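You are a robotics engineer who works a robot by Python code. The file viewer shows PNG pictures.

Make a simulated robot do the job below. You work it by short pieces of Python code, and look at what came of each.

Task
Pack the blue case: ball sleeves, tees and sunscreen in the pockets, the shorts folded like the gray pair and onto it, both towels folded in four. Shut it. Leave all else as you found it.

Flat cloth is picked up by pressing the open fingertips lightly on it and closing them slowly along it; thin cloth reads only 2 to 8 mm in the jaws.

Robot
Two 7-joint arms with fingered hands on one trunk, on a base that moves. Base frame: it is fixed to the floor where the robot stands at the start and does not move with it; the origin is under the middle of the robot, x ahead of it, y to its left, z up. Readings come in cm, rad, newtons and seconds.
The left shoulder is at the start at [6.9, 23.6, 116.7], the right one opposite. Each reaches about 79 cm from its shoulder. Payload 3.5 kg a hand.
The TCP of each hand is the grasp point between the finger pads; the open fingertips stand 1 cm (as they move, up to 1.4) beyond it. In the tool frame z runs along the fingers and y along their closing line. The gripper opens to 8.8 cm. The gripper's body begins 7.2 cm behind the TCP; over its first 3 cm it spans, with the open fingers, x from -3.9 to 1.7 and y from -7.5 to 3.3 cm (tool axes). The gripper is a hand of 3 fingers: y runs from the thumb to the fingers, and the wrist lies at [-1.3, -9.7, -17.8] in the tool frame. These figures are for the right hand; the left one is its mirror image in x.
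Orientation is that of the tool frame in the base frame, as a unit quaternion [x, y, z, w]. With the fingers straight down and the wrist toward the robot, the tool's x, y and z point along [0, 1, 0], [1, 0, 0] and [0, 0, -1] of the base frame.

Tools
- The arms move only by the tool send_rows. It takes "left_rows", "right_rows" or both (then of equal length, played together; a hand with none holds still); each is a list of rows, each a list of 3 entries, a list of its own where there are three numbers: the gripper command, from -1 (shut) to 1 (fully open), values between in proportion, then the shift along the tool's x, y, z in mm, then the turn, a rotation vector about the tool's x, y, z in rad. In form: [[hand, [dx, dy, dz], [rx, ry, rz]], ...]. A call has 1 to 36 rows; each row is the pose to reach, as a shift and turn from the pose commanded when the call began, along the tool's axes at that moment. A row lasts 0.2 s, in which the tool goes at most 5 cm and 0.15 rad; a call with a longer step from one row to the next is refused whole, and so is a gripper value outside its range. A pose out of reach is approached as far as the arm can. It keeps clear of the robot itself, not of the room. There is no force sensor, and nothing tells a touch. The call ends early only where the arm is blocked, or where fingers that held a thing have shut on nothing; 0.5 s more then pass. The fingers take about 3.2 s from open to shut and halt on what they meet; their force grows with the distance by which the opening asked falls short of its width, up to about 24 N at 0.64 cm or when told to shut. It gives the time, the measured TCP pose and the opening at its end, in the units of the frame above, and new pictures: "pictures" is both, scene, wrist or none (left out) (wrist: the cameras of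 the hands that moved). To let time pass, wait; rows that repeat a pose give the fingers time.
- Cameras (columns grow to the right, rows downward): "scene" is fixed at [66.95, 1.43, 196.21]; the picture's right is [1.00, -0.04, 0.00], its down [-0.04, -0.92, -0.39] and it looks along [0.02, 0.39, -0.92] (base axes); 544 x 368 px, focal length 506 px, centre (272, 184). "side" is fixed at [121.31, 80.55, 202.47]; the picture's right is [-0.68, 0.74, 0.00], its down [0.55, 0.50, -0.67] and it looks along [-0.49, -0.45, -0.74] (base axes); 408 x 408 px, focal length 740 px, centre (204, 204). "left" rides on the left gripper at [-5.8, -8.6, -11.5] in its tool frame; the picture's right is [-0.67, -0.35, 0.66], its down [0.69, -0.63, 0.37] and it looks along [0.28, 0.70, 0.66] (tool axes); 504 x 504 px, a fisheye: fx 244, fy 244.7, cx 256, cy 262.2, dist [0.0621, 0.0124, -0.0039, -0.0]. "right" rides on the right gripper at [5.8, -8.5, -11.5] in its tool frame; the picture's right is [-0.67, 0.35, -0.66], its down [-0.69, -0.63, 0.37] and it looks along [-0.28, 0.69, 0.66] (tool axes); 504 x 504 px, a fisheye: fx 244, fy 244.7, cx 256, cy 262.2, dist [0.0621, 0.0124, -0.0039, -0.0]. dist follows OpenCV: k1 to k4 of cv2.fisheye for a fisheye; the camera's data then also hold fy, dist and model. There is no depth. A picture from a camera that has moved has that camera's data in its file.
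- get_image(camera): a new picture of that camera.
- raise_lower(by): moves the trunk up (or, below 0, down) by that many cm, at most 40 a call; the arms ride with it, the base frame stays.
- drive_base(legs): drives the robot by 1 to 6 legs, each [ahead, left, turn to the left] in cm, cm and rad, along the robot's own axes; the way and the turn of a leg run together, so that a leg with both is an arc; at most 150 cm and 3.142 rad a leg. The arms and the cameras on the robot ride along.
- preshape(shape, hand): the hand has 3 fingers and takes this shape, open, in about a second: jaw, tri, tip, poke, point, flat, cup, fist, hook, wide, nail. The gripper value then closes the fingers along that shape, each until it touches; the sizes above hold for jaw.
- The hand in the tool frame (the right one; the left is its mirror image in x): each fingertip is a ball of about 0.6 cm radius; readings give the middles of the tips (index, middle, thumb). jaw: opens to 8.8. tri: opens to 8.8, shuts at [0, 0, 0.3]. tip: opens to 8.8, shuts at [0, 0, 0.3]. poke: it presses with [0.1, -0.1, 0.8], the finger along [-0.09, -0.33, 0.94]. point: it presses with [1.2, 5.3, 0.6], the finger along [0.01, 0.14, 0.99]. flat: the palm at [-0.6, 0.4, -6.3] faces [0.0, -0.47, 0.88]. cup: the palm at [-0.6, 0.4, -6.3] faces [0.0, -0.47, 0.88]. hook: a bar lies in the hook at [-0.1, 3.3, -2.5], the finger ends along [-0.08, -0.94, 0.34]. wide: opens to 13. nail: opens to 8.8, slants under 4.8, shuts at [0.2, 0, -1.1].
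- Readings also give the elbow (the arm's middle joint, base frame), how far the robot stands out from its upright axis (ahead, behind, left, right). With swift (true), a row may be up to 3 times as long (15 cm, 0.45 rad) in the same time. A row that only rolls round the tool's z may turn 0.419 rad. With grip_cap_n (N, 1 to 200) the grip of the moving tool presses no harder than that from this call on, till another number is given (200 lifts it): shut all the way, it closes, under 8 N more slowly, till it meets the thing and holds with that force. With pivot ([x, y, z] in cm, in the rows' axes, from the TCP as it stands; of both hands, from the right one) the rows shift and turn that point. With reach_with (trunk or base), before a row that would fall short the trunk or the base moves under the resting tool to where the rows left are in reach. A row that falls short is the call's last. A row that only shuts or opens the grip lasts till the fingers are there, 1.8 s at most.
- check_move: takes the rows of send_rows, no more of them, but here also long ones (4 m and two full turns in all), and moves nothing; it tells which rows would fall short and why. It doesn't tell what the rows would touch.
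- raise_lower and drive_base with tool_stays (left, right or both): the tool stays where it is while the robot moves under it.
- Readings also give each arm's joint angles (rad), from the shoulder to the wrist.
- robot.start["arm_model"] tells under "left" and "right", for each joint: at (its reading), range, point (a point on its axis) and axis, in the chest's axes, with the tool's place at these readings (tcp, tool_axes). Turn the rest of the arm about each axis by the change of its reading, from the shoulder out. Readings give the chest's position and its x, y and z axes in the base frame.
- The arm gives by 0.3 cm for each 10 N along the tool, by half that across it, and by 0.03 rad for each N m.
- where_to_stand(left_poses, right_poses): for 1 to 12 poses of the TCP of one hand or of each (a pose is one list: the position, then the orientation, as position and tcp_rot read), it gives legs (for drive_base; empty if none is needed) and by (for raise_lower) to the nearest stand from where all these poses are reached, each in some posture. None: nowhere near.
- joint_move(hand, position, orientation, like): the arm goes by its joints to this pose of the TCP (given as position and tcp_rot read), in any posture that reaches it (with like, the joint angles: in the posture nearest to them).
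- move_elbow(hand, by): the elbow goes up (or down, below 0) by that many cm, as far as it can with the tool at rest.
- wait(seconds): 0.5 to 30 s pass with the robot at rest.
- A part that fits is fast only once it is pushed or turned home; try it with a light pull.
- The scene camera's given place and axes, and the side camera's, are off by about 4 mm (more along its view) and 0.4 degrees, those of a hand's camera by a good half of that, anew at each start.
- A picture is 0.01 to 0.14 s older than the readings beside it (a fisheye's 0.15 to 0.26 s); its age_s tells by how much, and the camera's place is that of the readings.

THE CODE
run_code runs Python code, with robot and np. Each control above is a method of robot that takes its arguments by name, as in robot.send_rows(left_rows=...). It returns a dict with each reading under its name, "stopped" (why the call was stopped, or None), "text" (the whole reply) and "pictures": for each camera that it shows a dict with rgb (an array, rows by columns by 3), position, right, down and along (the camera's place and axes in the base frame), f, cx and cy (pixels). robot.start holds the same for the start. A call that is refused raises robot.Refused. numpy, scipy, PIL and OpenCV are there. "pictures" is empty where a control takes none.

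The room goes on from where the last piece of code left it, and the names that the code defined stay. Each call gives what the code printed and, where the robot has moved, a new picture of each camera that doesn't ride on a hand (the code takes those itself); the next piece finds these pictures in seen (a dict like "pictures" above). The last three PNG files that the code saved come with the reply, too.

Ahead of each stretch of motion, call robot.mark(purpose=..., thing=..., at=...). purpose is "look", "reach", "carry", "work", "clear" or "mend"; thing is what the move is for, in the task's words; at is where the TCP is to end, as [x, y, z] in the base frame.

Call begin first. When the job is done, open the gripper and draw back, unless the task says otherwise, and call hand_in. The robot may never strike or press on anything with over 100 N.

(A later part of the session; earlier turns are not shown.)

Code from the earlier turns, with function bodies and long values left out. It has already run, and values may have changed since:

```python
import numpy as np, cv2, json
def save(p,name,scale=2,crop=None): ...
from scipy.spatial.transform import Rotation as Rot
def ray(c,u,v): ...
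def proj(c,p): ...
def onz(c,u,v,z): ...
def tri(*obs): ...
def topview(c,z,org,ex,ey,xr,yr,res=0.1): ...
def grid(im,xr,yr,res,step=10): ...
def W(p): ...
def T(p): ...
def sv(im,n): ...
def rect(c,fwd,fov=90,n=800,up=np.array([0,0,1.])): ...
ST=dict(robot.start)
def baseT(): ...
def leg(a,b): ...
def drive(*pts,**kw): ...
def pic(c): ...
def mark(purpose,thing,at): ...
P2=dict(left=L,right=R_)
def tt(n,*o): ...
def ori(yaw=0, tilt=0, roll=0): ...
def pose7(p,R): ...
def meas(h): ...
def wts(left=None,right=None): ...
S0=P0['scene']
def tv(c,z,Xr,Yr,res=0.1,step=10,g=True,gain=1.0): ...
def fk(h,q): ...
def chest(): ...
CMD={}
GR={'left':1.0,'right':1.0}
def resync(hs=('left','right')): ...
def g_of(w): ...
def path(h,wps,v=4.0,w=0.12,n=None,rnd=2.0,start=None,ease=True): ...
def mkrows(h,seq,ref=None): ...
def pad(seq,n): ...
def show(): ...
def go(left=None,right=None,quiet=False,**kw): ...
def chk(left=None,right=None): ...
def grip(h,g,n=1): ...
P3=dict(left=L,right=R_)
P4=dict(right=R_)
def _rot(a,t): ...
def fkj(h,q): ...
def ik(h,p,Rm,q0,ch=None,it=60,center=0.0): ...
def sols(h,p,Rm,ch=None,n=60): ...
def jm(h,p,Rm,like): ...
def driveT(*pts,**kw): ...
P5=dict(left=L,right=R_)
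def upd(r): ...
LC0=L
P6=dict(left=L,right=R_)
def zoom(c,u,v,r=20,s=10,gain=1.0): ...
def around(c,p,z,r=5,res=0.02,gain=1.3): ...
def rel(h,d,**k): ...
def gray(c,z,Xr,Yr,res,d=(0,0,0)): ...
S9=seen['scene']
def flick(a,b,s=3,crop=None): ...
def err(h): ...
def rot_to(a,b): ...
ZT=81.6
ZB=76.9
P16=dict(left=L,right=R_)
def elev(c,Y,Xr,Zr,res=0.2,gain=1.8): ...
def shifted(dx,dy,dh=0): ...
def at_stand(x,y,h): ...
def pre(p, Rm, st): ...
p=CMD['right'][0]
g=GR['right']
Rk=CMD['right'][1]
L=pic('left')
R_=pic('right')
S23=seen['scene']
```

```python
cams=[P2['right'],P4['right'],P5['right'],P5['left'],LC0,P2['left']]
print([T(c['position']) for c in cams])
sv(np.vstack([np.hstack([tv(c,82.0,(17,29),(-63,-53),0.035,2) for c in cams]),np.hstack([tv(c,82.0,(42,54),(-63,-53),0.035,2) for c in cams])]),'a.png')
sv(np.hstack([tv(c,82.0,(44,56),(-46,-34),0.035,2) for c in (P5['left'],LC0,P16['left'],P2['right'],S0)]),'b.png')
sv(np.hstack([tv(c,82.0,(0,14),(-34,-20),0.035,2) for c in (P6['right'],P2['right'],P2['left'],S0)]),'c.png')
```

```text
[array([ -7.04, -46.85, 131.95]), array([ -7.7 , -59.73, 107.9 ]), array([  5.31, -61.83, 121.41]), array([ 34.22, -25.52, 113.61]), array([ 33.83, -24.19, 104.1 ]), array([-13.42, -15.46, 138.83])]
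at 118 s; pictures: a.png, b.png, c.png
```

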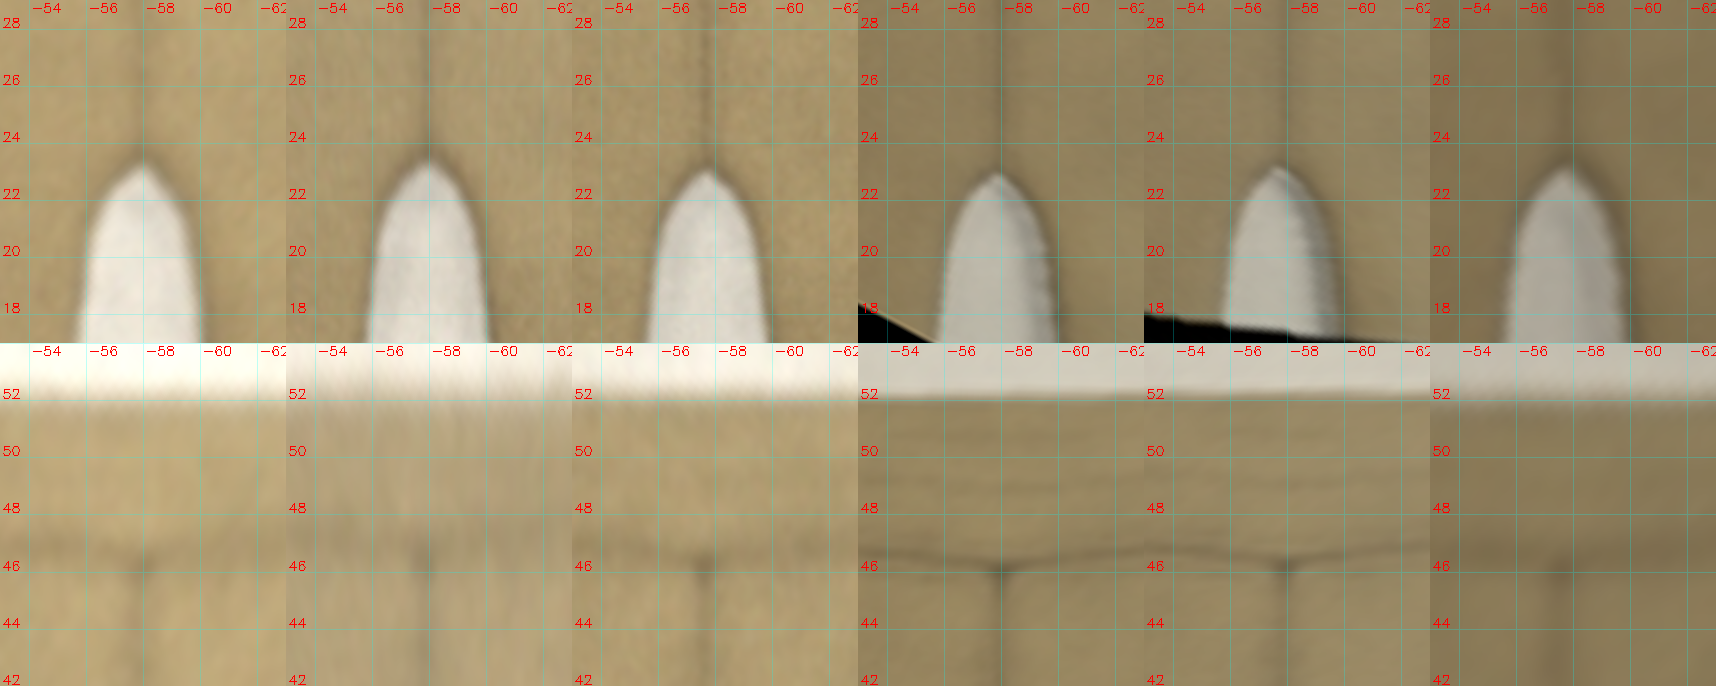

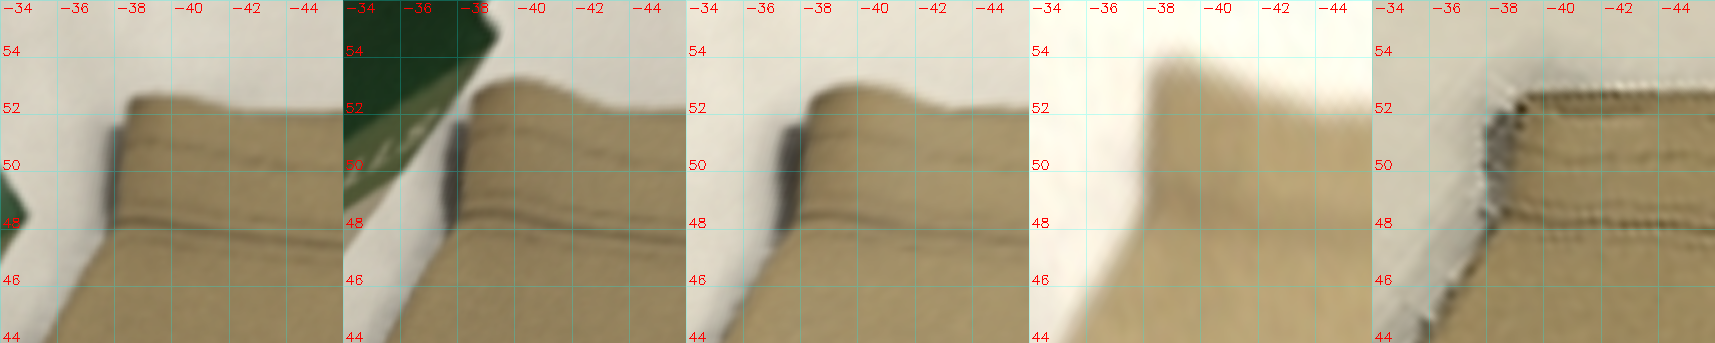

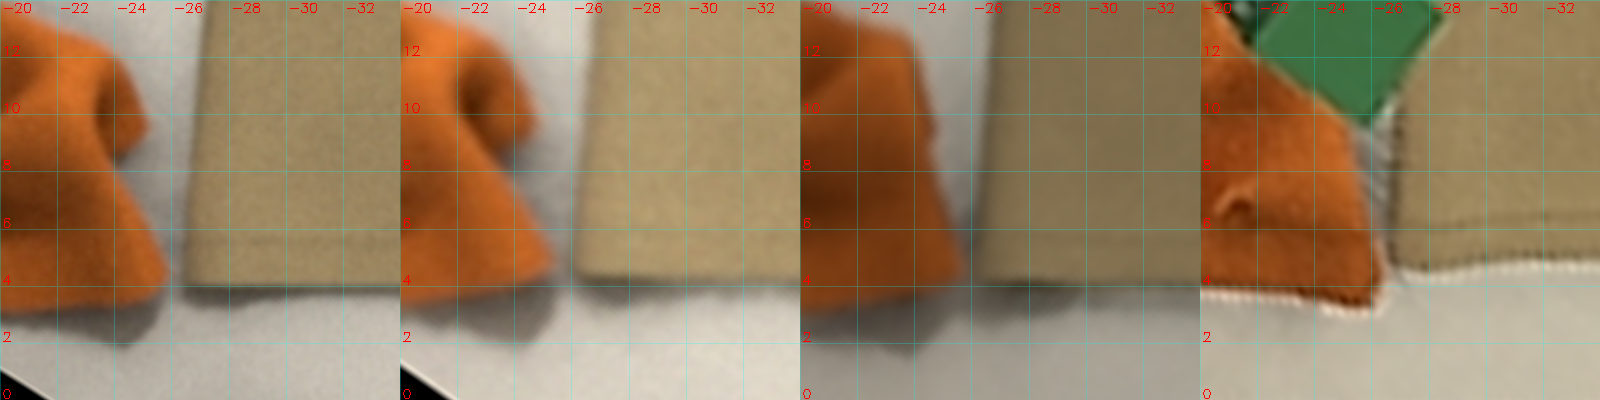

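```python
def wrot(axis,deg): return Rot.from_euler(axis,deg,degrees=True).as_matrix()
stA=(-28.5,-67,45);stB=(-28.5,-100,45)
def tw(st,wps): return [pre(w[0],w[1],st)+tuple(w[2:]) for w in wps]
pR=CMD['right'][0]
wR0=[(pR+[-0.3,0,6],None,g_of(4.4),2.5),([38,0,96],ori(20),g_of(4.4))]+tw(stA,[([50.9,-39.1,92],ori(45),g_of(4.4))])
wL0=tw(stA,[([5,-28.3,95],ori(0),g_of(4.4))])
print(wR0[-1][0],wL0[-1][0])
wR1=tw(stA,[([50.9,-39.1,82.5],ori(45)),([49.6,-40.4,82.5],ori(45)),([49.6,-42,89.5],wrot('x',10)@ori(45))])+tw(stB,[([49.6,-75.4,83.5],wrot('x',35)@ori(45))])
wL1=tw(stA,[([5,-28.3,82.5],ori(0)),([7,-28.3,82.5],ori(0)),([7,-35,97],ori(0))])+tw(stB,[([7,-80,95],ori(-10)),([7,-87.5,83.5],ori(-15))])
r=chk(left=path('left',wL0+wL1),right=path('right',wR0+wR1))
qL=ST['left_joint angles'];qR=ST['right_joint angles']
for w in wL0+wL1:
    qL,e,pts=ik('left',w[0],w[1],qL,center=0.05);print('L',qL,round(e,2),pts[3])
for w in wR0[1:]+wR1:
    qR,e,pts=ik('right',w[0],w[1],qR,center=0.05);print('R',qR,round(e,2),pts[3])
```

```text
[ 51.98 -30.19  92.  ] [20.98  5.33 95.  ]
right hand would fall short: row 13, 14, 15, 16, 17, 22, 23 (row 13: joint 7 at its end (1 is at the shoulder); short by 2.3 cm and 0.017 rad; another posture of the arm reaches the last pose; with reach_with the robot looks for a place from which the rows are in reach)
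left fingertips at the last pose, as now bent (base frame): [[102.3, 87.3, 83.0], [102.0, 85.9, 83.1], [110.2, 84.9, 83.1]]
right fingertips at the last pose, as now bent (base frame): [[62.5, 70.5, 84.5], [61.7, 71.5, 83.8], [65.9, 74.1, 82.1]]
L [ 1.56  0.94 -0.89  2.01  1.74 -1.57  1.08] 0.0 [  2.31  37.09 104.81]
L [ 1.28  0.86 -0.96  2.02  1.37 -1.4   1.  ] 0.0 [ 0.51 37.17 96.46]
L [ 1.31  0.81 -0.97  1.94  1.37 -1.39  0.98] 0.0 [ 1.65 35.73 96.41]
L [ 1.7   0.78 -0.94  2.01  1.74 -1.67  1.31] 0.0 [  5.49  32.27 106.62]
L [ 1.79  0.53 -1.05  2.06  1.66 -1.66  1.46] 0.0 [  8.27  24.79 106.84]
L [ 1.61  0.29 -1.27  2.03  1.29 -1.59  1.51] 0.0 [ 8.19 19.15 98.75]
R [ 2.1   0.75 -1.62  1.33 -2.04  1.21 -2.52] 0.0 [ 14.75 -29.17 115.94]
R [ 2.03  1.06 -2.05  0.95 -1.42  0.76 -2.97] 2.45 [ 13.   -39.01 114.55]
R [ 1.75  0.99 -1.79  0.87 -1.57  0.7  -2.97] 1.19 [ 14.38 -38.76 107.53]
R [ 1.75  1.04 -1.8   0.96 -1.58  0.71 -2.97] 0.43 [ 13.73 -40.21 108.22]
R [ 1.76  1.24 -1.64  1.14 -1.57  0.69 -2.97] 0.21 [ 10.81 -44.94 110.44]
R [ 1.09  1.22 -0.92  1.23 -1.57  0.29 -2.97] 0.59 [  6.99 -49.27  99.24]
at 118 s; pictures: scene, side
```

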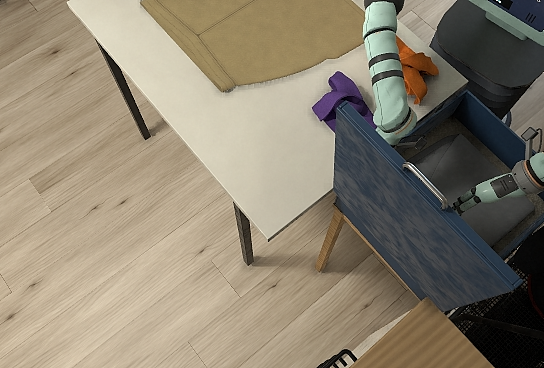

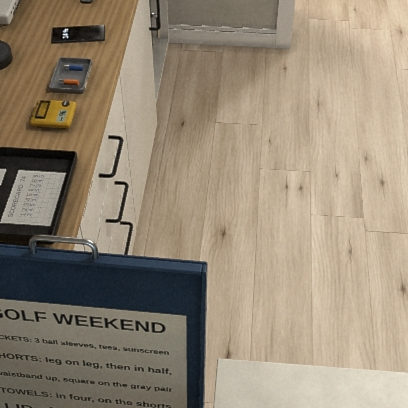

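```python
print(ST['right_joint angles'])
for w in (wR1[0],wR1[-1],pre([28,-86,83],ori(0),(-28,-72,0)),pre([10,7,76],ori(0,-20),(-28,0,0))):
    print(w[0])
    for q,el,mg in sols('right',w[0],w[1],n=50):
        if mg>0.2 and q[1]<1.6: print('  ',q,el,round(mg,2))
```

```text
[1.852, 0.424, -1.532, 0.911, -2.119, 1.038, -2.634]
[ 51.98 -30.19  82.5 ]
   [ 1.37  0.4   0.59  0.71  0.41 -1.46  0.09] [ 14.58 -29.16  95.33] 0.68
   [ 1.34  0.74 -0.41  0.71  1.2  -1.27  0.39] [ 14.19 -36.3   97.74] 0.67
   [ 1.35  0.75 -0.46  0.71  1.23 -1.26  0.39] [ 14.18 -36.54  97.99] 0.68
   [ 1.36  0.77 -0.51  0.71  1.27 -1.24  0.4 ] [ 14.2  -36.76  98.32] 0.67
   [ 1.4   0.83 -0.73  0.71  1.41 -1.16  0.42] [ 14.26 -37.55  99.68] 0.68
   [ 1.77  0.25  1.89  0.72 -0.78 -1.15 -0.46] [ 15.82 -23.   102.97] 0.65
   [ 1.74  0.93 -1.82  0.72  2.17 -0.75  0.32] [ 14.96 -37.17 106.86] 0.69
   [ 1.75  0.92 -1.83  0.72  2.18 -0.75  0.31] [ 14.97 -37.11 106.97] 0.68
   [1.4  0.35 0.74 0.71 2.59 1.45 2.33] [ 14.7  -27.99  95.65] 0.27
   [1.48 0.29 1.01 0.72 2.37 1.42 2.23] [ 14.97 -26.    96.74] 0.5
   [1.52 0.26 1.17 0.72 2.25 1.39 2.19] [ 15.13 -25.05  97.6 ] 0.62
   [1.83 0.28 2.08 0.72 1.59 1.06 2.05] [ 15.97 -23.19 104.59] 0.48
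   [1.89 0.32 2.28 0.72 1.44 0.97 2.05] [ 16.07 -23.66 106.09] 0.29
[ 49.   -32.12  83.5 ]
   [ 0.92  0.48  0.48  1.18  1.16 -1.22  0.07] [  7.62 -36.23  85.37] 0.88
   [ 1.19  0.19  1.11  1.19  0.81 -1.52 -0.2 ] [ 10.87 -26.75  88.  ] 0.59
   [ 1.23  0.17  1.18  1.19  0.76 -1.54 -0.24] [ 11.28 -25.9   88.74] 0.58
   [ 0.85  0.86 -0.11  1.17  1.46 -0.8   0.21] [  6.2  -44.87  89.66] 1.14
   [ 0.89  1.   -0.37  1.18  1.58 -0.62  0.23] [  6.25 -47.18  92.76] 1.14
   [ 1.51  0.13  1.66  1.2   0.44 -1.6  -0.53] [ 13.76 -22.25  94.78] 0.53
   [ 1.58  0.14  1.8   1.2   0.35 -1.59 -0.62] [ 14.36 -21.85  96.75] 0.54
   [ 1.06  1.19 -0.84  1.19  1.86 -0.35  0.14] [  7.   -48.96  98.23] 1.0
   [ 1.53  1.29 -1.7   1.2  -2.42 -0.16 -1.52] [  9.21 -47.67 106.03] 0.44
   [ 1.83  1.2  -2.27  1.19 -1.6  -0.4  -1.93] [ 11.17 -44.46 110.2 ] 0.29
   [ 0.91  0.51  0.43  1.18 -2.6   1.19  2.58] [  7.41 -37.11  85.5 ] 0.26
   [1.76 0.22 2.12 1.19 2.34 1.53 1.39] [ 15.51 -22.11 101.7 ] 0.45
   [ 1.28  1.27 -1.26  1.19 -0.79  0.17  2.76] [  8.   -48.85 102.41] 0.24
   [ 1.43  1.29 -1.53  1.2   0.12  0.13  2.  ] [  8.72 -48.23 104.71] 1.0
   [ 1.46  1.29 -1.58  1.2   0.31  0.14  1.84] [  8.88 -48.06 105.14] 0.98
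   [ 1.48  1.29 -1.61  1.2   0.4   0.14  1.76] [  8.96 -47.97 105.36] 0.95
   [ 1.55  1.29 -1.74  1.2   0.74  0.17  1.46] [  9.32 -47.53 106.34] 0.83
   [ 1.71  1.26 -2.02  1.19  1.15  0.28  1.13] [ 10.25 -46.13 108.46] 0.54
   [ 1.87  1.17 -2.36  1.19  1.4   0.44  0.99] [ 11.52 -43.73 110.78] 0.2
[ 28.73 -11.31  83.  ]
   [ 0.85  0.23 -0.17  1.97  0.99 -2.38  1.33] [  4.29 -28.3   80.84] 0.49
   [ 1.1   0.81 -0.7   1.99  1.28 -1.98  1.72] [ 10.66 -40.14  92.22] 0.52
   [ 1.94  1.07 -1.79  2.01  1.27 -1.23  1.97] [ 13.27 -39.48 112.89] 0.5
   [ 0.83 -0.09  0.05  1.97  2.07  2.35  2.36] [  0.79 -20.36  79.77] 0.31
   [ 0.83 -0.11  0.06  1.97  2.05  2.34  2.34] [  0.58 -19.86  79.82] 0.29
   [ 0.83 -0.17  0.11  1.97  2.01  2.31  2.29] [ -0.14 -18.1   80.07] 0.23
   [ 1.79  1.08 -1.61  2.01 -2.61  1.35 -1.97] [ 13.31 -40.69 109.91] 0.25
   [ 1.8   1.08 -1.62  2.01 -2.61  1.34 -1.96] [ 13.31 -40.63 110.12] 0.25
   [ 2.15  1.   -2.07  2.   -2.47  1.04 -1.65] [ 12.87 -36.74 117.29] 0.4
   [ 2.19  0.98 -2.12  2.   -2.45  1.   -1.61] [ 12.75 -36.08 118.09] 0.41
[ 7.56  6.49 76.  ]
   [ 1.34  0.28 -1.17  1.89  1.67 -2.32  2.54] [ 12.13 -22.58  91.06] 0.46
   [ 1.99  0.35 -1.76  1.89  1.68 -1.42  2.46] [ 14.7  -18.62 109.48] 0.55
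   [ 2.58  0.05 -2.26  1.88  1.84 -0.56  2.28] [  4.23  -8.61 121.46] 0.3
   [ 2.66 -0.02 -2.33  1.87  1.93 -0.43  2.18] [  1.65  -6.86 122.12] 0.23
   [ 1.69  0.37 -1.48  1.89 -2.63  1.83 -1.8 ] [ 15.27 -21.54 100.95] 0.23
   [ 1.81  0.37 -1.59  1.9  -2.48  1.67 -1.67] [ 15.42 -20.58 104.41] 0.38
   [ 1.99  0.35 -1.75  1.89 -2.28  1.42 -1.5 ] [ 14.71 -18.63 109.44] 0.58
   [ 2.08  0.33 -1.84  1.89 -2.18  1.3  -1.43] [ 13.93 -17.43 111.82] 0.62
at 118 s; pictures: none, as the robot has not moved
```

```python
pS,RS=np.array([42,-12,101.]),ori(15)
q0,e,pts=ik('right',pS,RS,ST['right_joint angles']);print(q0,e)
pE,RE=pre([50.9,-39.1,97],ori(45),stA)
q1,e,pts=ik('right',pE,RE,[1.75,0.9,-1.2,0.7,1.8,-1.1,0.4]);print(pE,q1,e,pts[3])
cp,cR=chest()
for u in np.linspace(0,1,11):
    t,Rr,pts,J=fkj('right',q0+(q1-q0)*u);print(cp+cR@t,'elbow',cp+cR@pts[3],'cam',cp+cR@(t+Rr@[5.8,-8.5,-11.5]),(cR@Rr)[:,2])
```

```text
[ 2.07  1.   -1.53  1.32 -2.    1.3  -2.77] 0.004538554142850694
[ 51.98 -30.19  97.  ] [ 1.79  0.96 -1.21  0.66  1.87 -1.28  0.46] 0.0013609281156293307 [ 14.6  -37.36 110.12]
[ 41.99 -12.   101.  ] elbow [ 13.22 -36.49 116.61] cam [ 32.28  -8.6  112.5 ] [ 0.  0. -1.]
[ 41.66  -5.95 103.54] elbow [ 13.43 -36.54 115.98] cam [ 34.36  -7.66 117.03] [-0.12  0.5  -0.86]
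[ 42.91  -2.14 109.22] elbow [ 13.62 -36.6  115.35] cam [ 37.72  -9.57 121.71] [-0.13  0.89 -0.45]
[ 46.17  -2.12 116.15] elbow [ 13.8  -36.67 114.71] cam [ 41.81 -14.29 124.58] [0.03 1.   0.09]
[ 50.93  -6.3  121.75] elbow [ 13.97 -36.74 114.06] cam [ 45.49 -20.52 124.24] [0.32 0.78 0.54]
[ 55.9  -13.58 123.84] elbow [ 14.11 -36.83 113.42] cam [ 47.67 -26.25 120.68] [0.63 0.32 0.7 ]
[ 59.59 -21.79 121.55] elbow [ 14.24 -36.92 112.76] cam [ 47.88 -29.72 115.37] [ 0.84 -0.19  0.52]
[ 60.95 -28.55 115.65] elbow [ 14.36 -37.02 112.11] cam [ 46.54 -30.37 110.43] [ 0.84 -0.53  0.06]
[ 59.7  -32.24 108.15] elbow [ 14.46 -37.12 111.45] cam [ 44.64 -28.96 107.51] [ 0.65 -0.59 -0.47]
[ 56.39 -32.5  101.35] elbow [ 14.54 -37.24 110.78] cam [ 43.16 -26.99 107.09] [ 0.34 -0.38 -0.86]
[ 51.97 -30.19  97.  ] elbow [ 14.6  -37.36 110.12] cam [ 42.64 -25.85 108.5 ] [ 0.  0. -1.]
at 118 s; pictures: none, as the robot has not moved
```

```python
mark('clear','sunscreen',[42,-12,101])
sr=path('right',[(pR+[-0.4,0,6],None,g_of(4.4),2.5),([39.5,2,96],ori(20),g_of(4.4)),(pS,RS,g_of(4.4))],v=4)
sl=path('left',wL0,v=2.5)
chk(left=sl,right=sr)
r=go(left=sl,right=sr)
L=pic('left');R_=pic('right');P24=dict(left=L,right=R_)
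sv(np.hstack([zoom(R_,100,140,90,4,1.5),zoom(L,250,400,90,4,1.5)]),'a.png')
mark('reach','shorts',[5,-28.3,95])
r=driveT(stA);show()
L=pic('left');R_=pic('right');P25=dict(left=L,right=R_)
sv(np.hstack([cv2.resize(L['rgb'],None,fx=1.7,fy=1.7),cv2.resize(R_['rgb'],None,fx=1.7,fy=1.7)]),'b.png')
```

```text
every row is in reach
left fingertips at the last pose, as now bent (base frame): [[104.8, 60.1, 94.6], [104.9, 58.7, 94.7], [113.1, 59.8, 94.6]]
right fingertips at the last pose, as now bent (base frame): [[80.5, 58.4, 100.7], [79.6, 59.5, 100.7], [83.5, 63.0, 100.7]]
left [21.01  5.32 94.94] z-axis [-0. -0. -1.] y-axis [ 0.81 -0.58  0.  ] w 4.44 elbow [  2.11  37.23 105.1 ] err [ 0.04 -0.01 -0.06]
right [ 41.92 -11.92 100.98] z-axis [-0. -0. -1.] y-axis [ 0.97  0.26 -0.  ] w 4.4 elbow [ 12.96 -36.79 116.7 ] err [-0.08  0.08 -0.02]
base [-29.47 -66.91] 44.0
left [  4.53 -28.53  95.  ] z-axis [ 0. -0. -1.] y-axis [ 1.   -0.01  0.  ] w 4.44 elbow [-29.24 -13.17 105.1 ] err [0. 0. 0.]
right [ 31.56 -30.67 101.01] z-axis [-0.  0. -1.] y-axis [ 0.64  0.77 -0.  ] w 4.4 elbow [ 22.1  -67.59 116.6 ] err [0. 0. 0.]
at 125 s; pictures: scene, side, a.png, b.png
```

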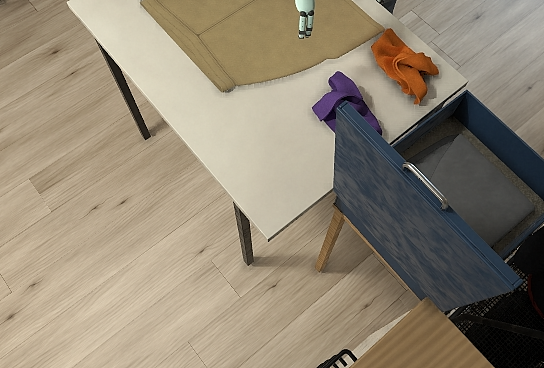

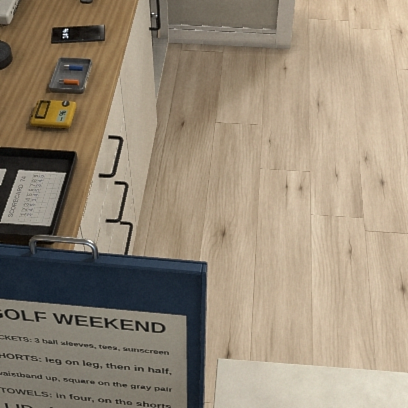

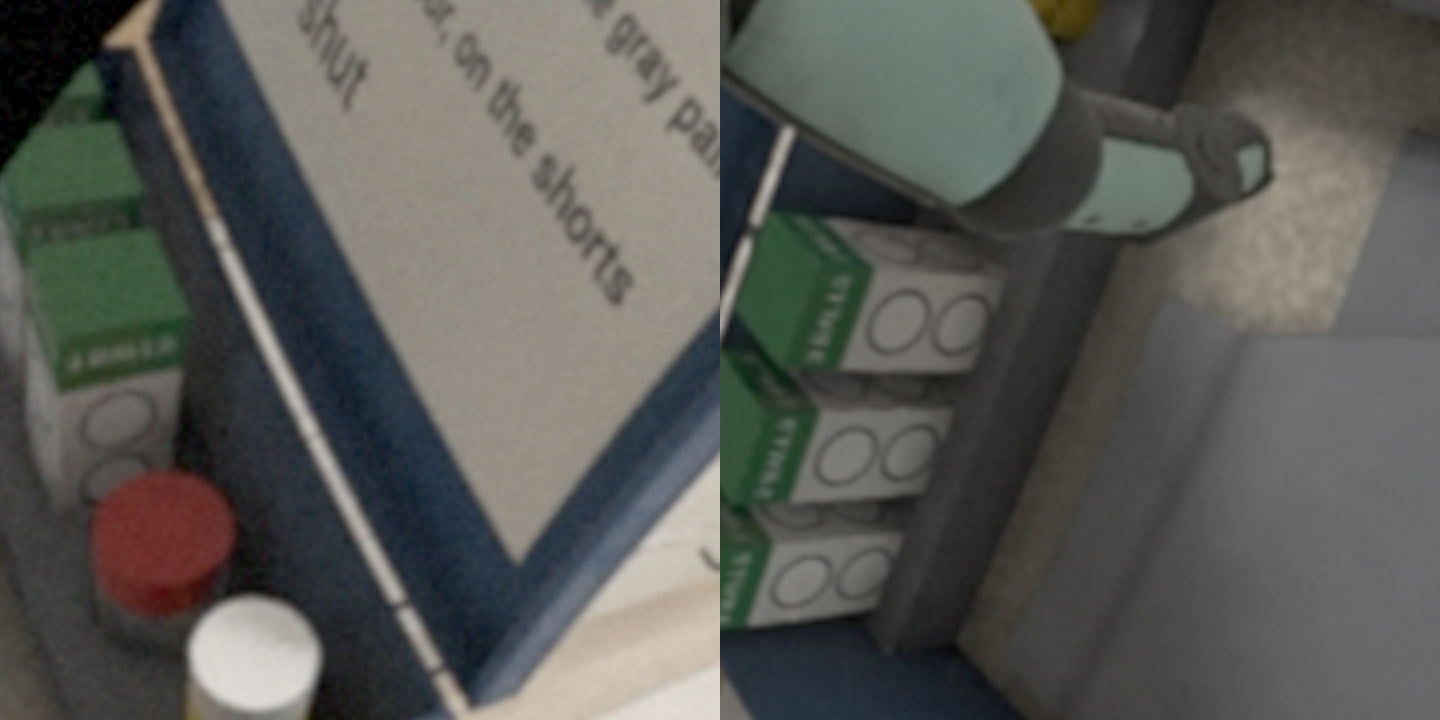

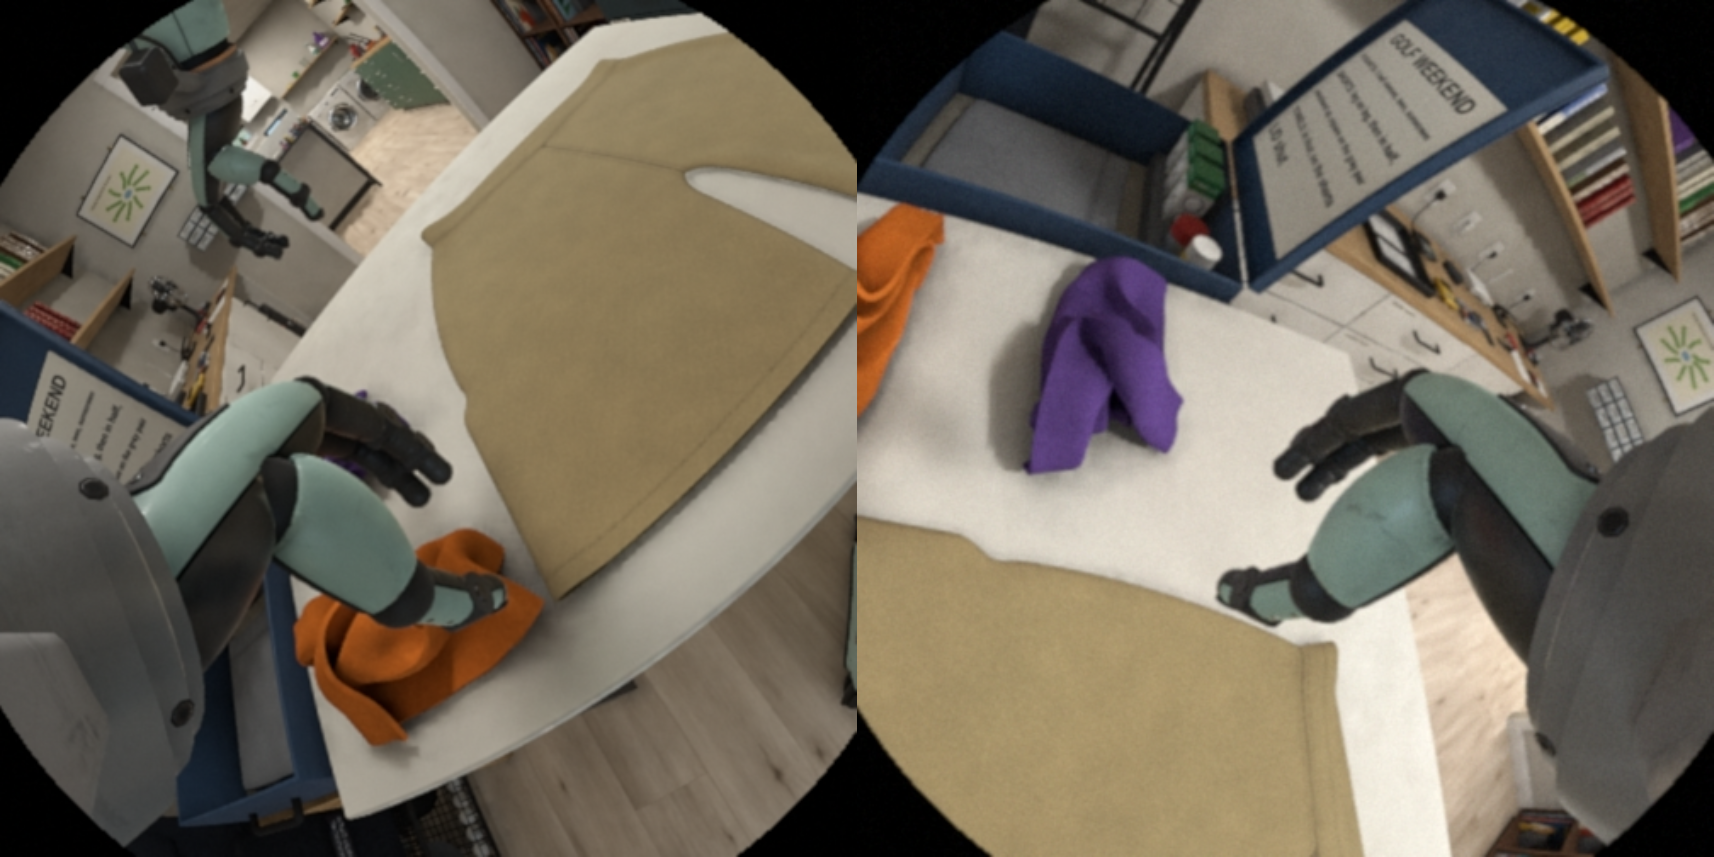

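```python
Ra=P24['right'];tt('sun top',(Ra,10+255/4,50+650/4),(R_,(1204-857)/1.7,247/1.7))
tt('jar top',(Ra,10+163/4,50+525/4),(R_,(1190-857)/1.7,228/1.7))
tt('sleeve top',(Ra,10+108/4,50+283/4),(R_,(1205-857)/1.7,165/1.7))
for p,yw in(([50.9,-39.1,90],45),([50.9,-39.1,82.5],45),([50.9,-39.1,82.5],38),([50.9,-39.1,82.5],32)):
    q,e,pts=ik('right',p,ori(yw),q1);print(q,round(e,2),pts[3],pts[4])
sv(np.hstack([tv(L,82.0,(0,14),(-34,-20),0.025,1),tv(R_,82.0,(42,56),(-46,-32),0.025,1)]),'a.png')
```

```text
sun top [41.78  6.45 83.78] [0.12, 0.12]
jar top [42.08 14.32 80.16] [0.04, 0.04]
sleeve top [40.98 19.77 86.83] [0.55, 0.55]
[ 1.68  0.91 -1.21  0.63  1.83 -1.13  0.39] 0.0 [ 23.95 -66.43 106.66] [ 32.14 -61.46 107.02]
[ 1.57  0.85 -1.22  0.59  1.78 -0.97  0.32] 0.0 [ 23.69 -66.   102.92] [ 31.94 -61.2  102.07]
[ 1.58  0.87 -1.29  0.65  1.7  -0.97  0.56] 0.0 [ 23.8  -66.22 103.36] [ 31.8  -61.01 102.47]
[ 1.6   0.87 -1.34  0.68  1.64 -0.99  0.74] 0.0 [ 23.77 -66.05 103.71] [ 31.6  -60.59 102.79]
at 125 s; pictures: a.png
```

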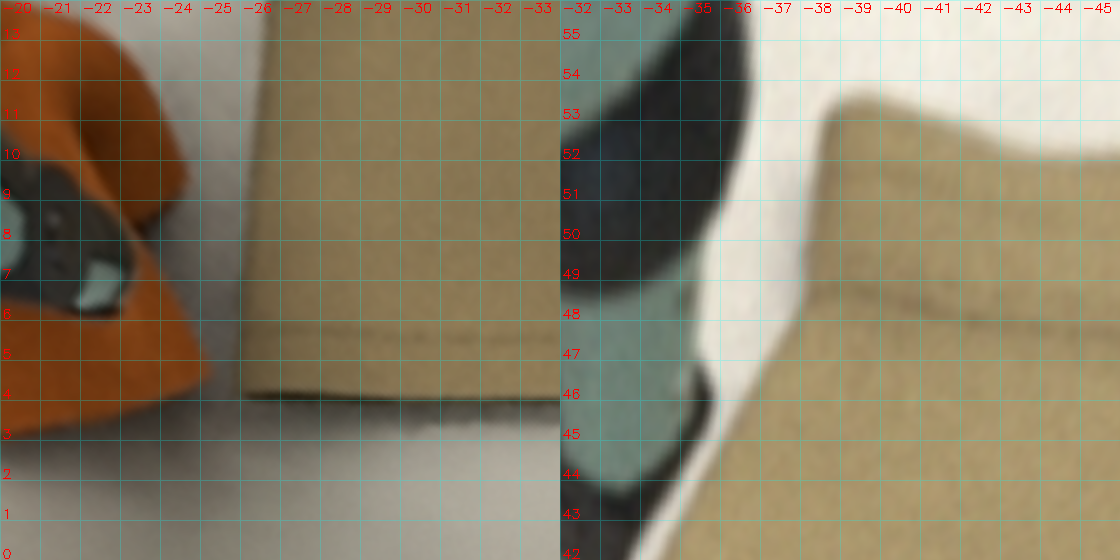

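```python
q1,e,pts=ik('right',[50.9,-39.1,93],ori(42),[1.72,0.92,-1.2,0.63,1.83,-1.2,0.45]);print(q1,e)
q0=np.array(ST['right_joint angles']);cp,cR=chest()
print(np.array([cp+cR@fkj('right',q0+(q1-q0)*u)[0] for u in np.linspace(0,1,7)]))
mark('reach','shorts',[50.9,-39.1,82.6])
r=jm('right',[50.9,-39.1,93],ori(42),q1);show();print(ST['right_joint angles'])
R_=pic('right');P26=dict(right=R_)
sv(np.hstack([tv(R_,82.0,(44,58),(-46,-32),0.02,1),zoom(R_,190,340,70,5)]),'a.png')
print(T(R_['position']))
```

```text
[ 1.73  0.91 -1.21  0.63  1.81 -1.2   0.48] 0.013483939753939642
[[ 31.51 -31.   101.34]
 [ 26.57 -23.54 106.43]
 [ 30.79 -19.98 116.58]
 [ 43.47 -22.99 121.44]
 [ 55.18 -30.36 115.22]
 [ 57.53 -36.78 102.59]
 [ 50.91 -39.1   93.01]]
left [  4.56 -28.51  94.96] z-axis [ 0. -0. -1.] y-axis [ 1.   -0.01  0.  ] w 4.44 elbow [-29.24 -13.17 105.1 ] err [ 0.03  0.03 -0.04]
right [ 50.9  -39.1   93.04] z-axis [ 0.  0. -1.] y-axis [0.74 0.67 0.  ] w 4.4 elbow [ 23.79 -66.86 107.9 ] err [-0.    0.    0.04]
[1.703, 0.929, -1.124, 0.674, 1.74, -1.236, 0.513]
[ 40.65 -40.42 104.51]
at 129 s; pictures: scene, side, a.png
```

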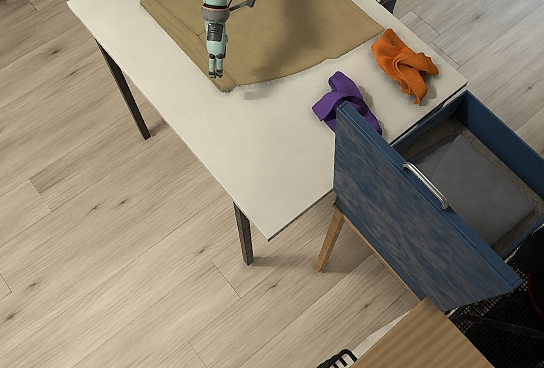

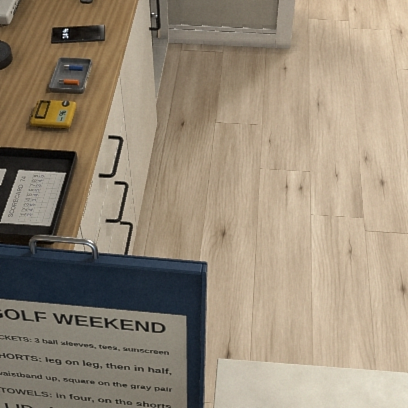

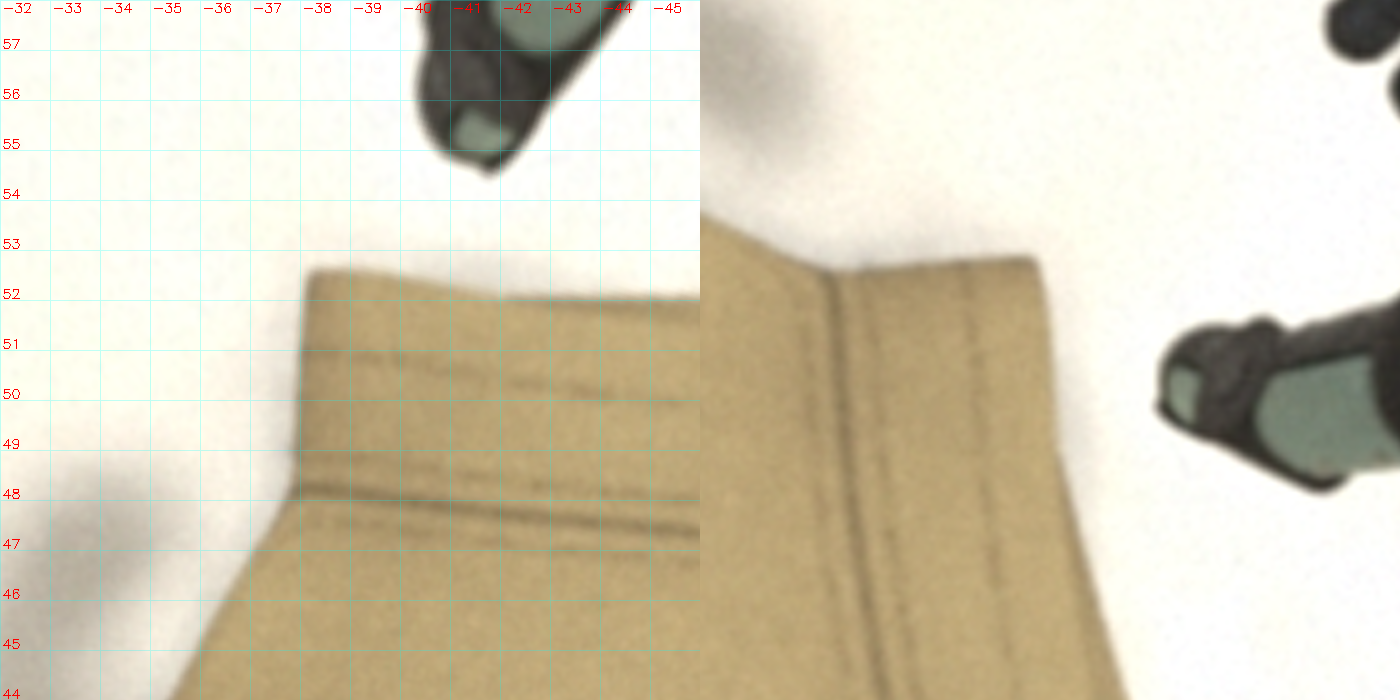

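```python
RW=ori(42);RH=ori(0)
eL=err('left');eR=err('right')
sr=path('right',[([51.1,-39.1,85],RW,g_of(3.5)),([51.1,-39.1,83.2],None,None,1.2),([51.1,-39.1,82.6],None,None,0.4)],v=3,rnd=0.3)
sl=path('left',[([6.0,-28.0,85],RH,g_of(5.0)),([6.0,-28.0,83.2],None,None,1.2),([6.0,-28.0,82.6],None,None,0.4)],v=3.5,rnd=0.3)
chk(left=sl,right=sr)
r=go(left=sl,right=sr)
print(ST['left_fingertips'],ST['right_fingertips'])
L=pic('left');R_=pic('right')
sv(np.hstack([zoom(L,290,320,70,6),zoom(R_,215,320,70,6)]),'a.png')
```

```text
every row is in reach
left fingertips at the last pose, as now bent (base frame): [[98.1, 94.0, 82.2], [99.0, 92.9, 82.3], [102.9, 97.0, 82.3]]
right fingertips at the last pose, as now bent (base frame): [[58.0, 74.0, 82.3], [56.6, 74.3, 82.3], [58.6, 79.7, 82.3]]
left [  5.96 -28.04  83.01] z-axis [ 0.01 -0.   -1.  ] y-axis [ 1.   -0.    0.01] w 5.02 elbow [-29.65 -14.37  97.  ] err [-0.04 -0.04  0.41]
right [ 50.96 -39.1   83.12] z-axis [-0.  0. -1.] y-axis [ 0.74  0.67 -0.  ] w 3.37 elbow [ 23.41 -66.19 102.8 ] err [-0.14  0.    0.52]
[[-0.45, 3.08, 0.29], [0.88, 3.03, 0.28], [0.06, -3.21, 0.33]] [[0.49, 2.28, 0.24], [-0.99, 2.35, 0.26], [0.01, -2.11, 0.19]]
at 131 s; pictures: scene, side, a.png
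```

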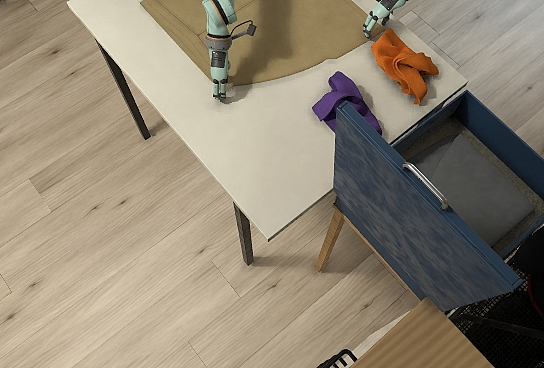

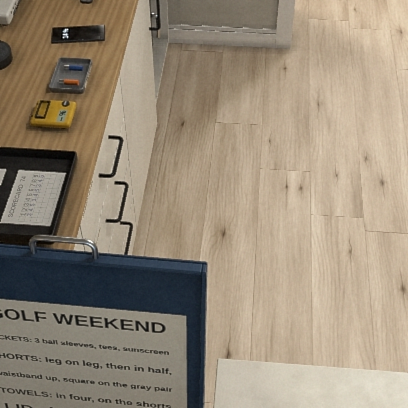

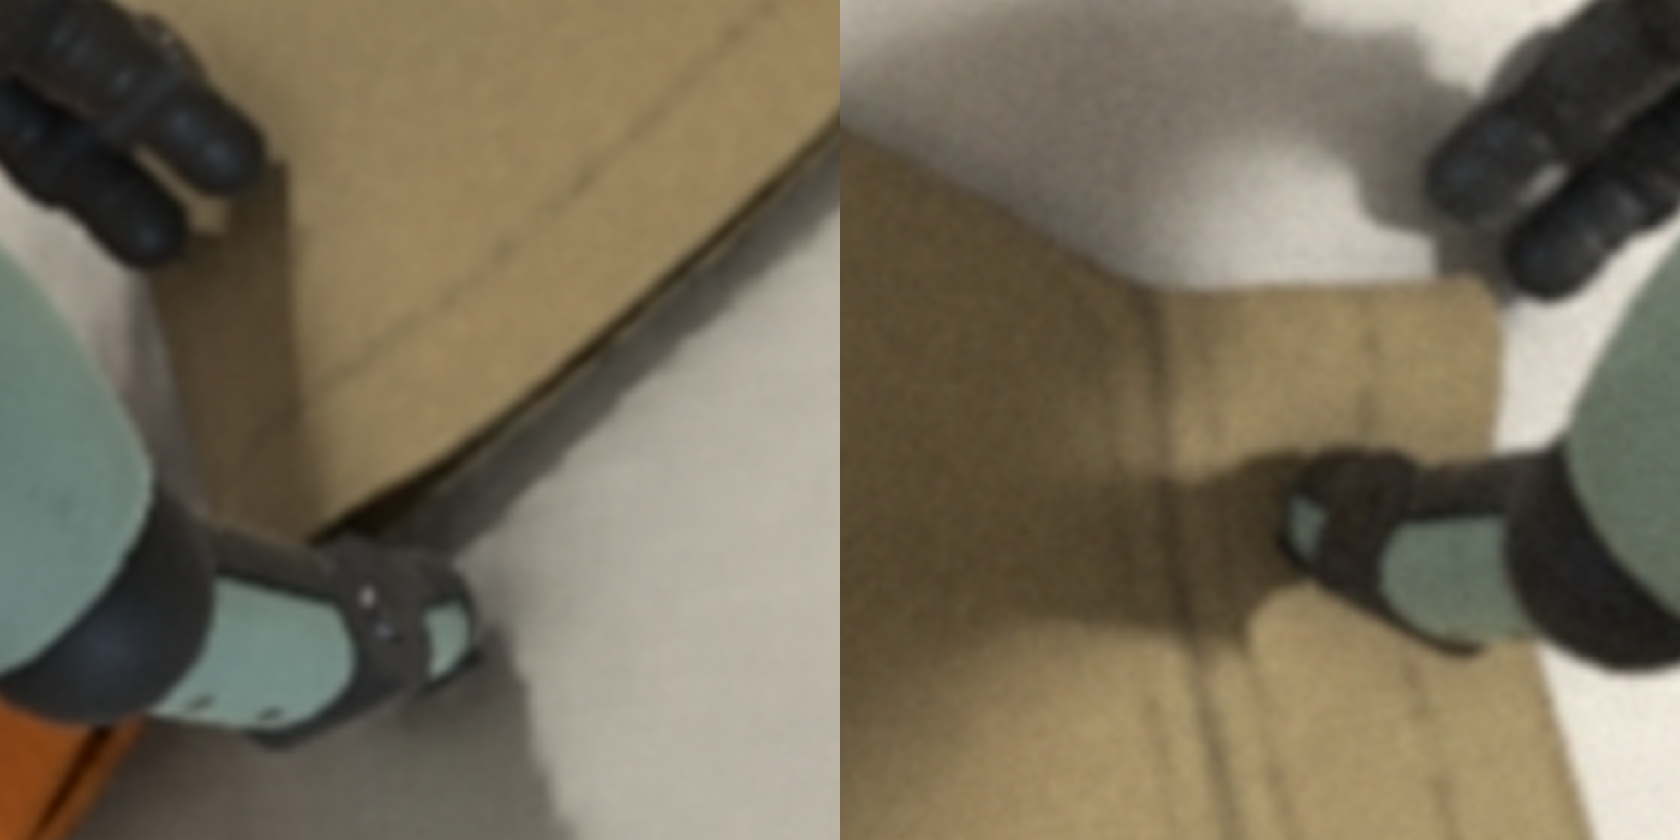

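```python
def pinch(h,w0,shift,z,step=0.42,tail=4):
    p0,Rm=CMD[h];out=[];ws=np.arange(w0-step,1.25,-step)
    for w in ws:
        p=p0+np.array(shift)*(w0-w)/w0;out.append((g_of(w),np.array([p[0],p[1],z]),Rm))
    wl=ws[-1] if len(ws) else w0
    for k in range(tail):
        w=max(wl-0.55*(k+1),0);p=p0+np.array(shift)*(w0-w)/w0;out.append((-1,np.array([p[0],p[1],z]),Rm))
    return out
mark('work','shorts',[50,-40,83])
sr=pinch('right',3.5,-1.4*RW[:,1],82.85);sl=pinch('left',5.0,1.6*RH[:,1],82.85)
r=go(left=sl,right=sr,grip_cap_n=200)
print(ST['left_fingertips'],ST['right_fingertips'])
L=pic('left');R_=pic('right')
sv(np.hstack([zoom(L,290,320,70,6),zoom(R_,215,320,70,6)]),'a.png')
```

```text
left [  7.61 -28.    83.02] z-axis [ 0. -0. -1.] y-axis [ 1. -0.  0.] w 0.7 elbow [-28.17 -14.74  97.1 ] err [0.01 0.   0.17]
right [ 49.97 -40.12  83.  ] z-axis [-0.  0. -1.] y-axis [ 0.74  0.67 -0.  ] w 0.44 elbow [ 24.41 -69.34 103.3 ] err [-0.09 -0.08  0.15]
[[-0.6, 0.94, 0.29], [0.85, 0.65, 0.1], [-0.16, -0.26, 0.01]] [[0.51, 0.68, 0.26], [-0.79, 0.49, 0.18], [-0.08, -0.25, -0.03]]
at 134 s; pictures: scene, side, a.png
```

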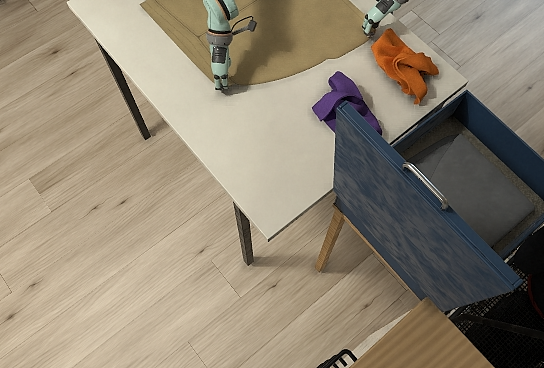

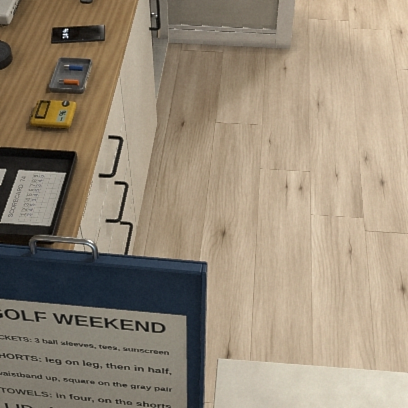

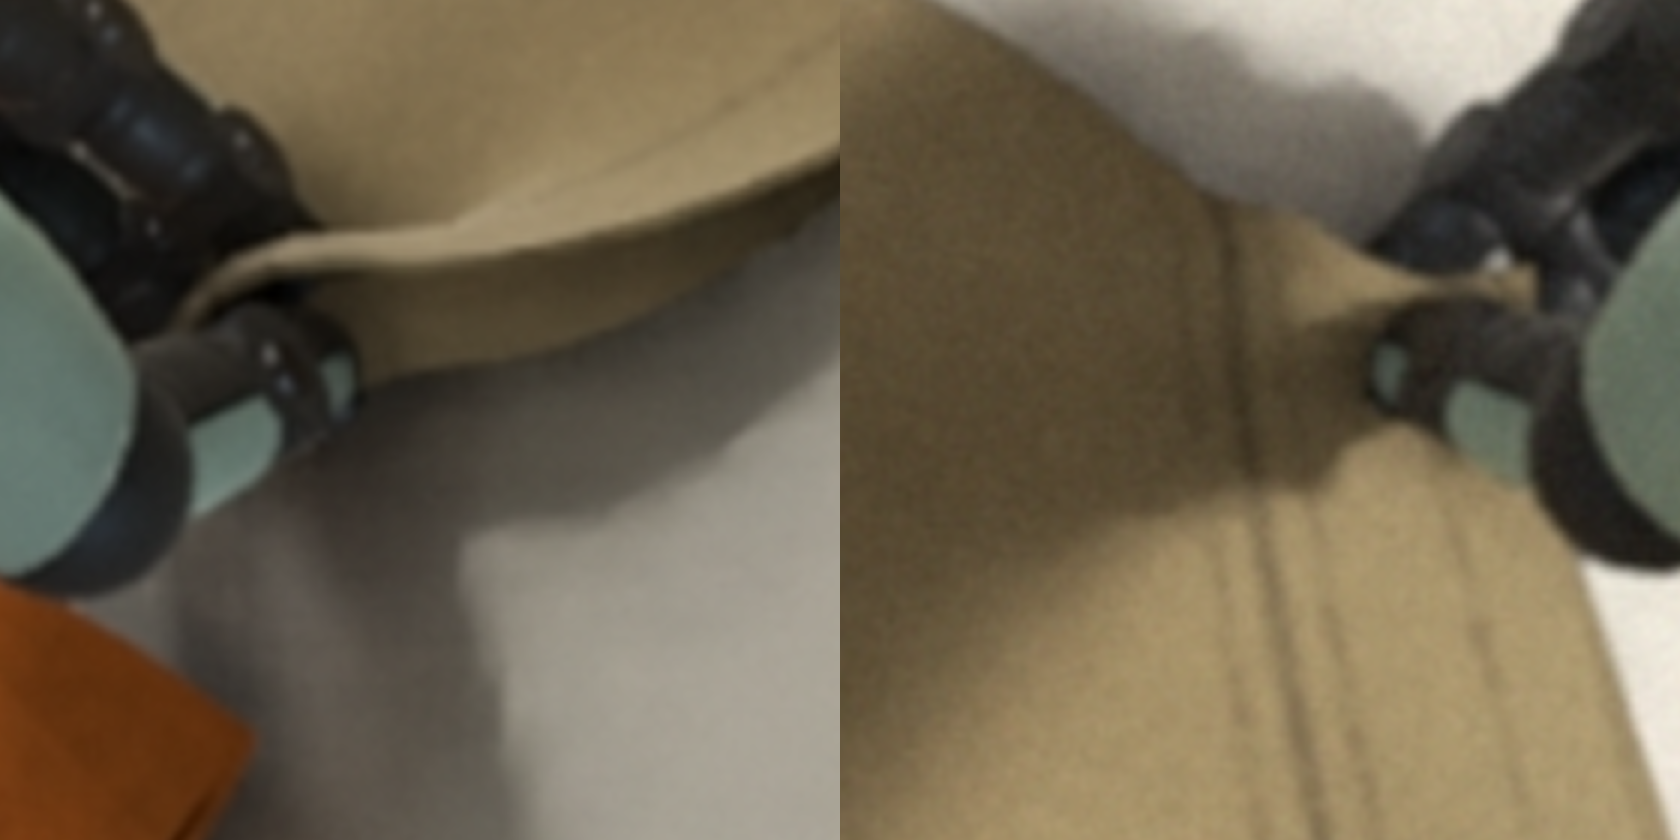

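```python
mark('work','shorts',[7.8,-87.5,84])
sr=path('right',[([49.9,-40.6,85.5],ori(45,3)),([49.7,-42.4,90.3],ori(58,15))],n=9)
sl=path('left',[([7.7,-28.8,88],ori(-12)),([7.9,-31.5,94],ori(-32)),([8,-35.5,98],ori(-52))],v=3,n=9)
stB=(-29.3,-98.2,44)
w2R=tw(stB,[([49.7,-75.3,84],ori(66,30))]);w2L=tw(stB,[([8.4,-76,95.5],ori(-70)),([8,-84.5,90],ori(-78)),([7.8,-87.2,84.2],ori(-80))])
chk(left=sl+path('left',w2L,start=(sl[-1][1],sl[-1][2],-1),n=10),right=sr+path('right',w2R,start=(sr[-1][1],sr[-1][2],-1),n=10))
qL=ST['left_joint angles']
for w in [sl[-1][1:]]+w2L:
    qL,e,pts=ik('left',w[0],w[1],qL,center=0.05);print('L',qL,round(e,2),pts[3])
```

```text
every row is in reach
left fingertips at the last pose, as now bent (base frame): [[82.1, 117.4, 83.9], [81.5, 116.2, 84.1], [82.8, 116.4, 84.2]]
right fingertips at the last pose, as now bent (base frame): [[57.1, 81.1, 84.1], [55.7, 80.9, 84.1], [56.4, 81.9, 83.9]]
L [ 1.67  0.69 -0.86  1.64  2.26 -1.61  0.11] 0.0 [-21.52 -16.46 105.29]
L [ 1.67  0.46 -0.88  1.62  2.28 -1.65 -0.01] 0.0 [-16.46 -20.49 103.14]
L [ 1.61  0.26 -0.97  1.63  2.12 -1.58 -0.04] 0.0 [-13.32 -24.98  99.37]
L [ 1.51  0.17 -1.04  1.61  1.98 -1.52 -0.11] 0.0 [-13.27 -27.01  95.46]
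at 134 s; pictures: scene, side
```

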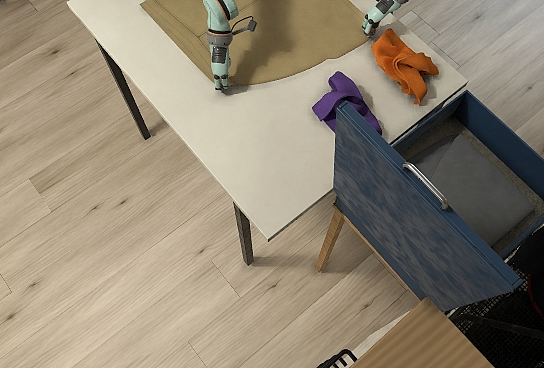

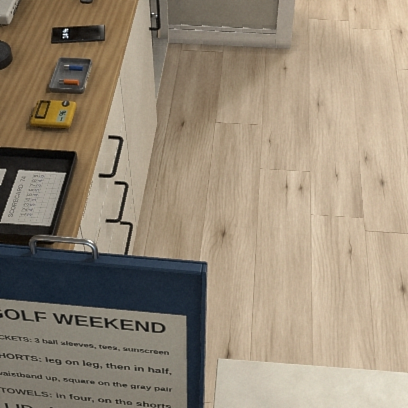

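```python
def two(name='a.png',s=1.7):
    global L,R_
    L=pic('left');R_=pic('right')
    sv(np.hstack([cv2.resize(c['rgb'],None,fx=s,fy=s,interpolation=cv2.INTER_CUBIC) for c in(L,R_)]),name)
r=go(left=sl,right=sr);two()
```

```text
left [  8.05 -35.55  97.97] z-axis [ 0.  0. -1.] y-axis [ 0.61 -0.79  0.  ] w 0.09 elbow [-21.64 -16.55 105.  ] err [ 0.05 -0.05 -0.03]
right [ 49.68 -42.48  90.24] z-axis [ 0.14  0.22 -0.97] y-axis [0.52 0.82 0.26] w 0.42 elbow [ 25.23 -77.86 104.7 ] err [-0.02 -0.08 -0.06]
at 137 s; pictures: scene, side, a.png
```

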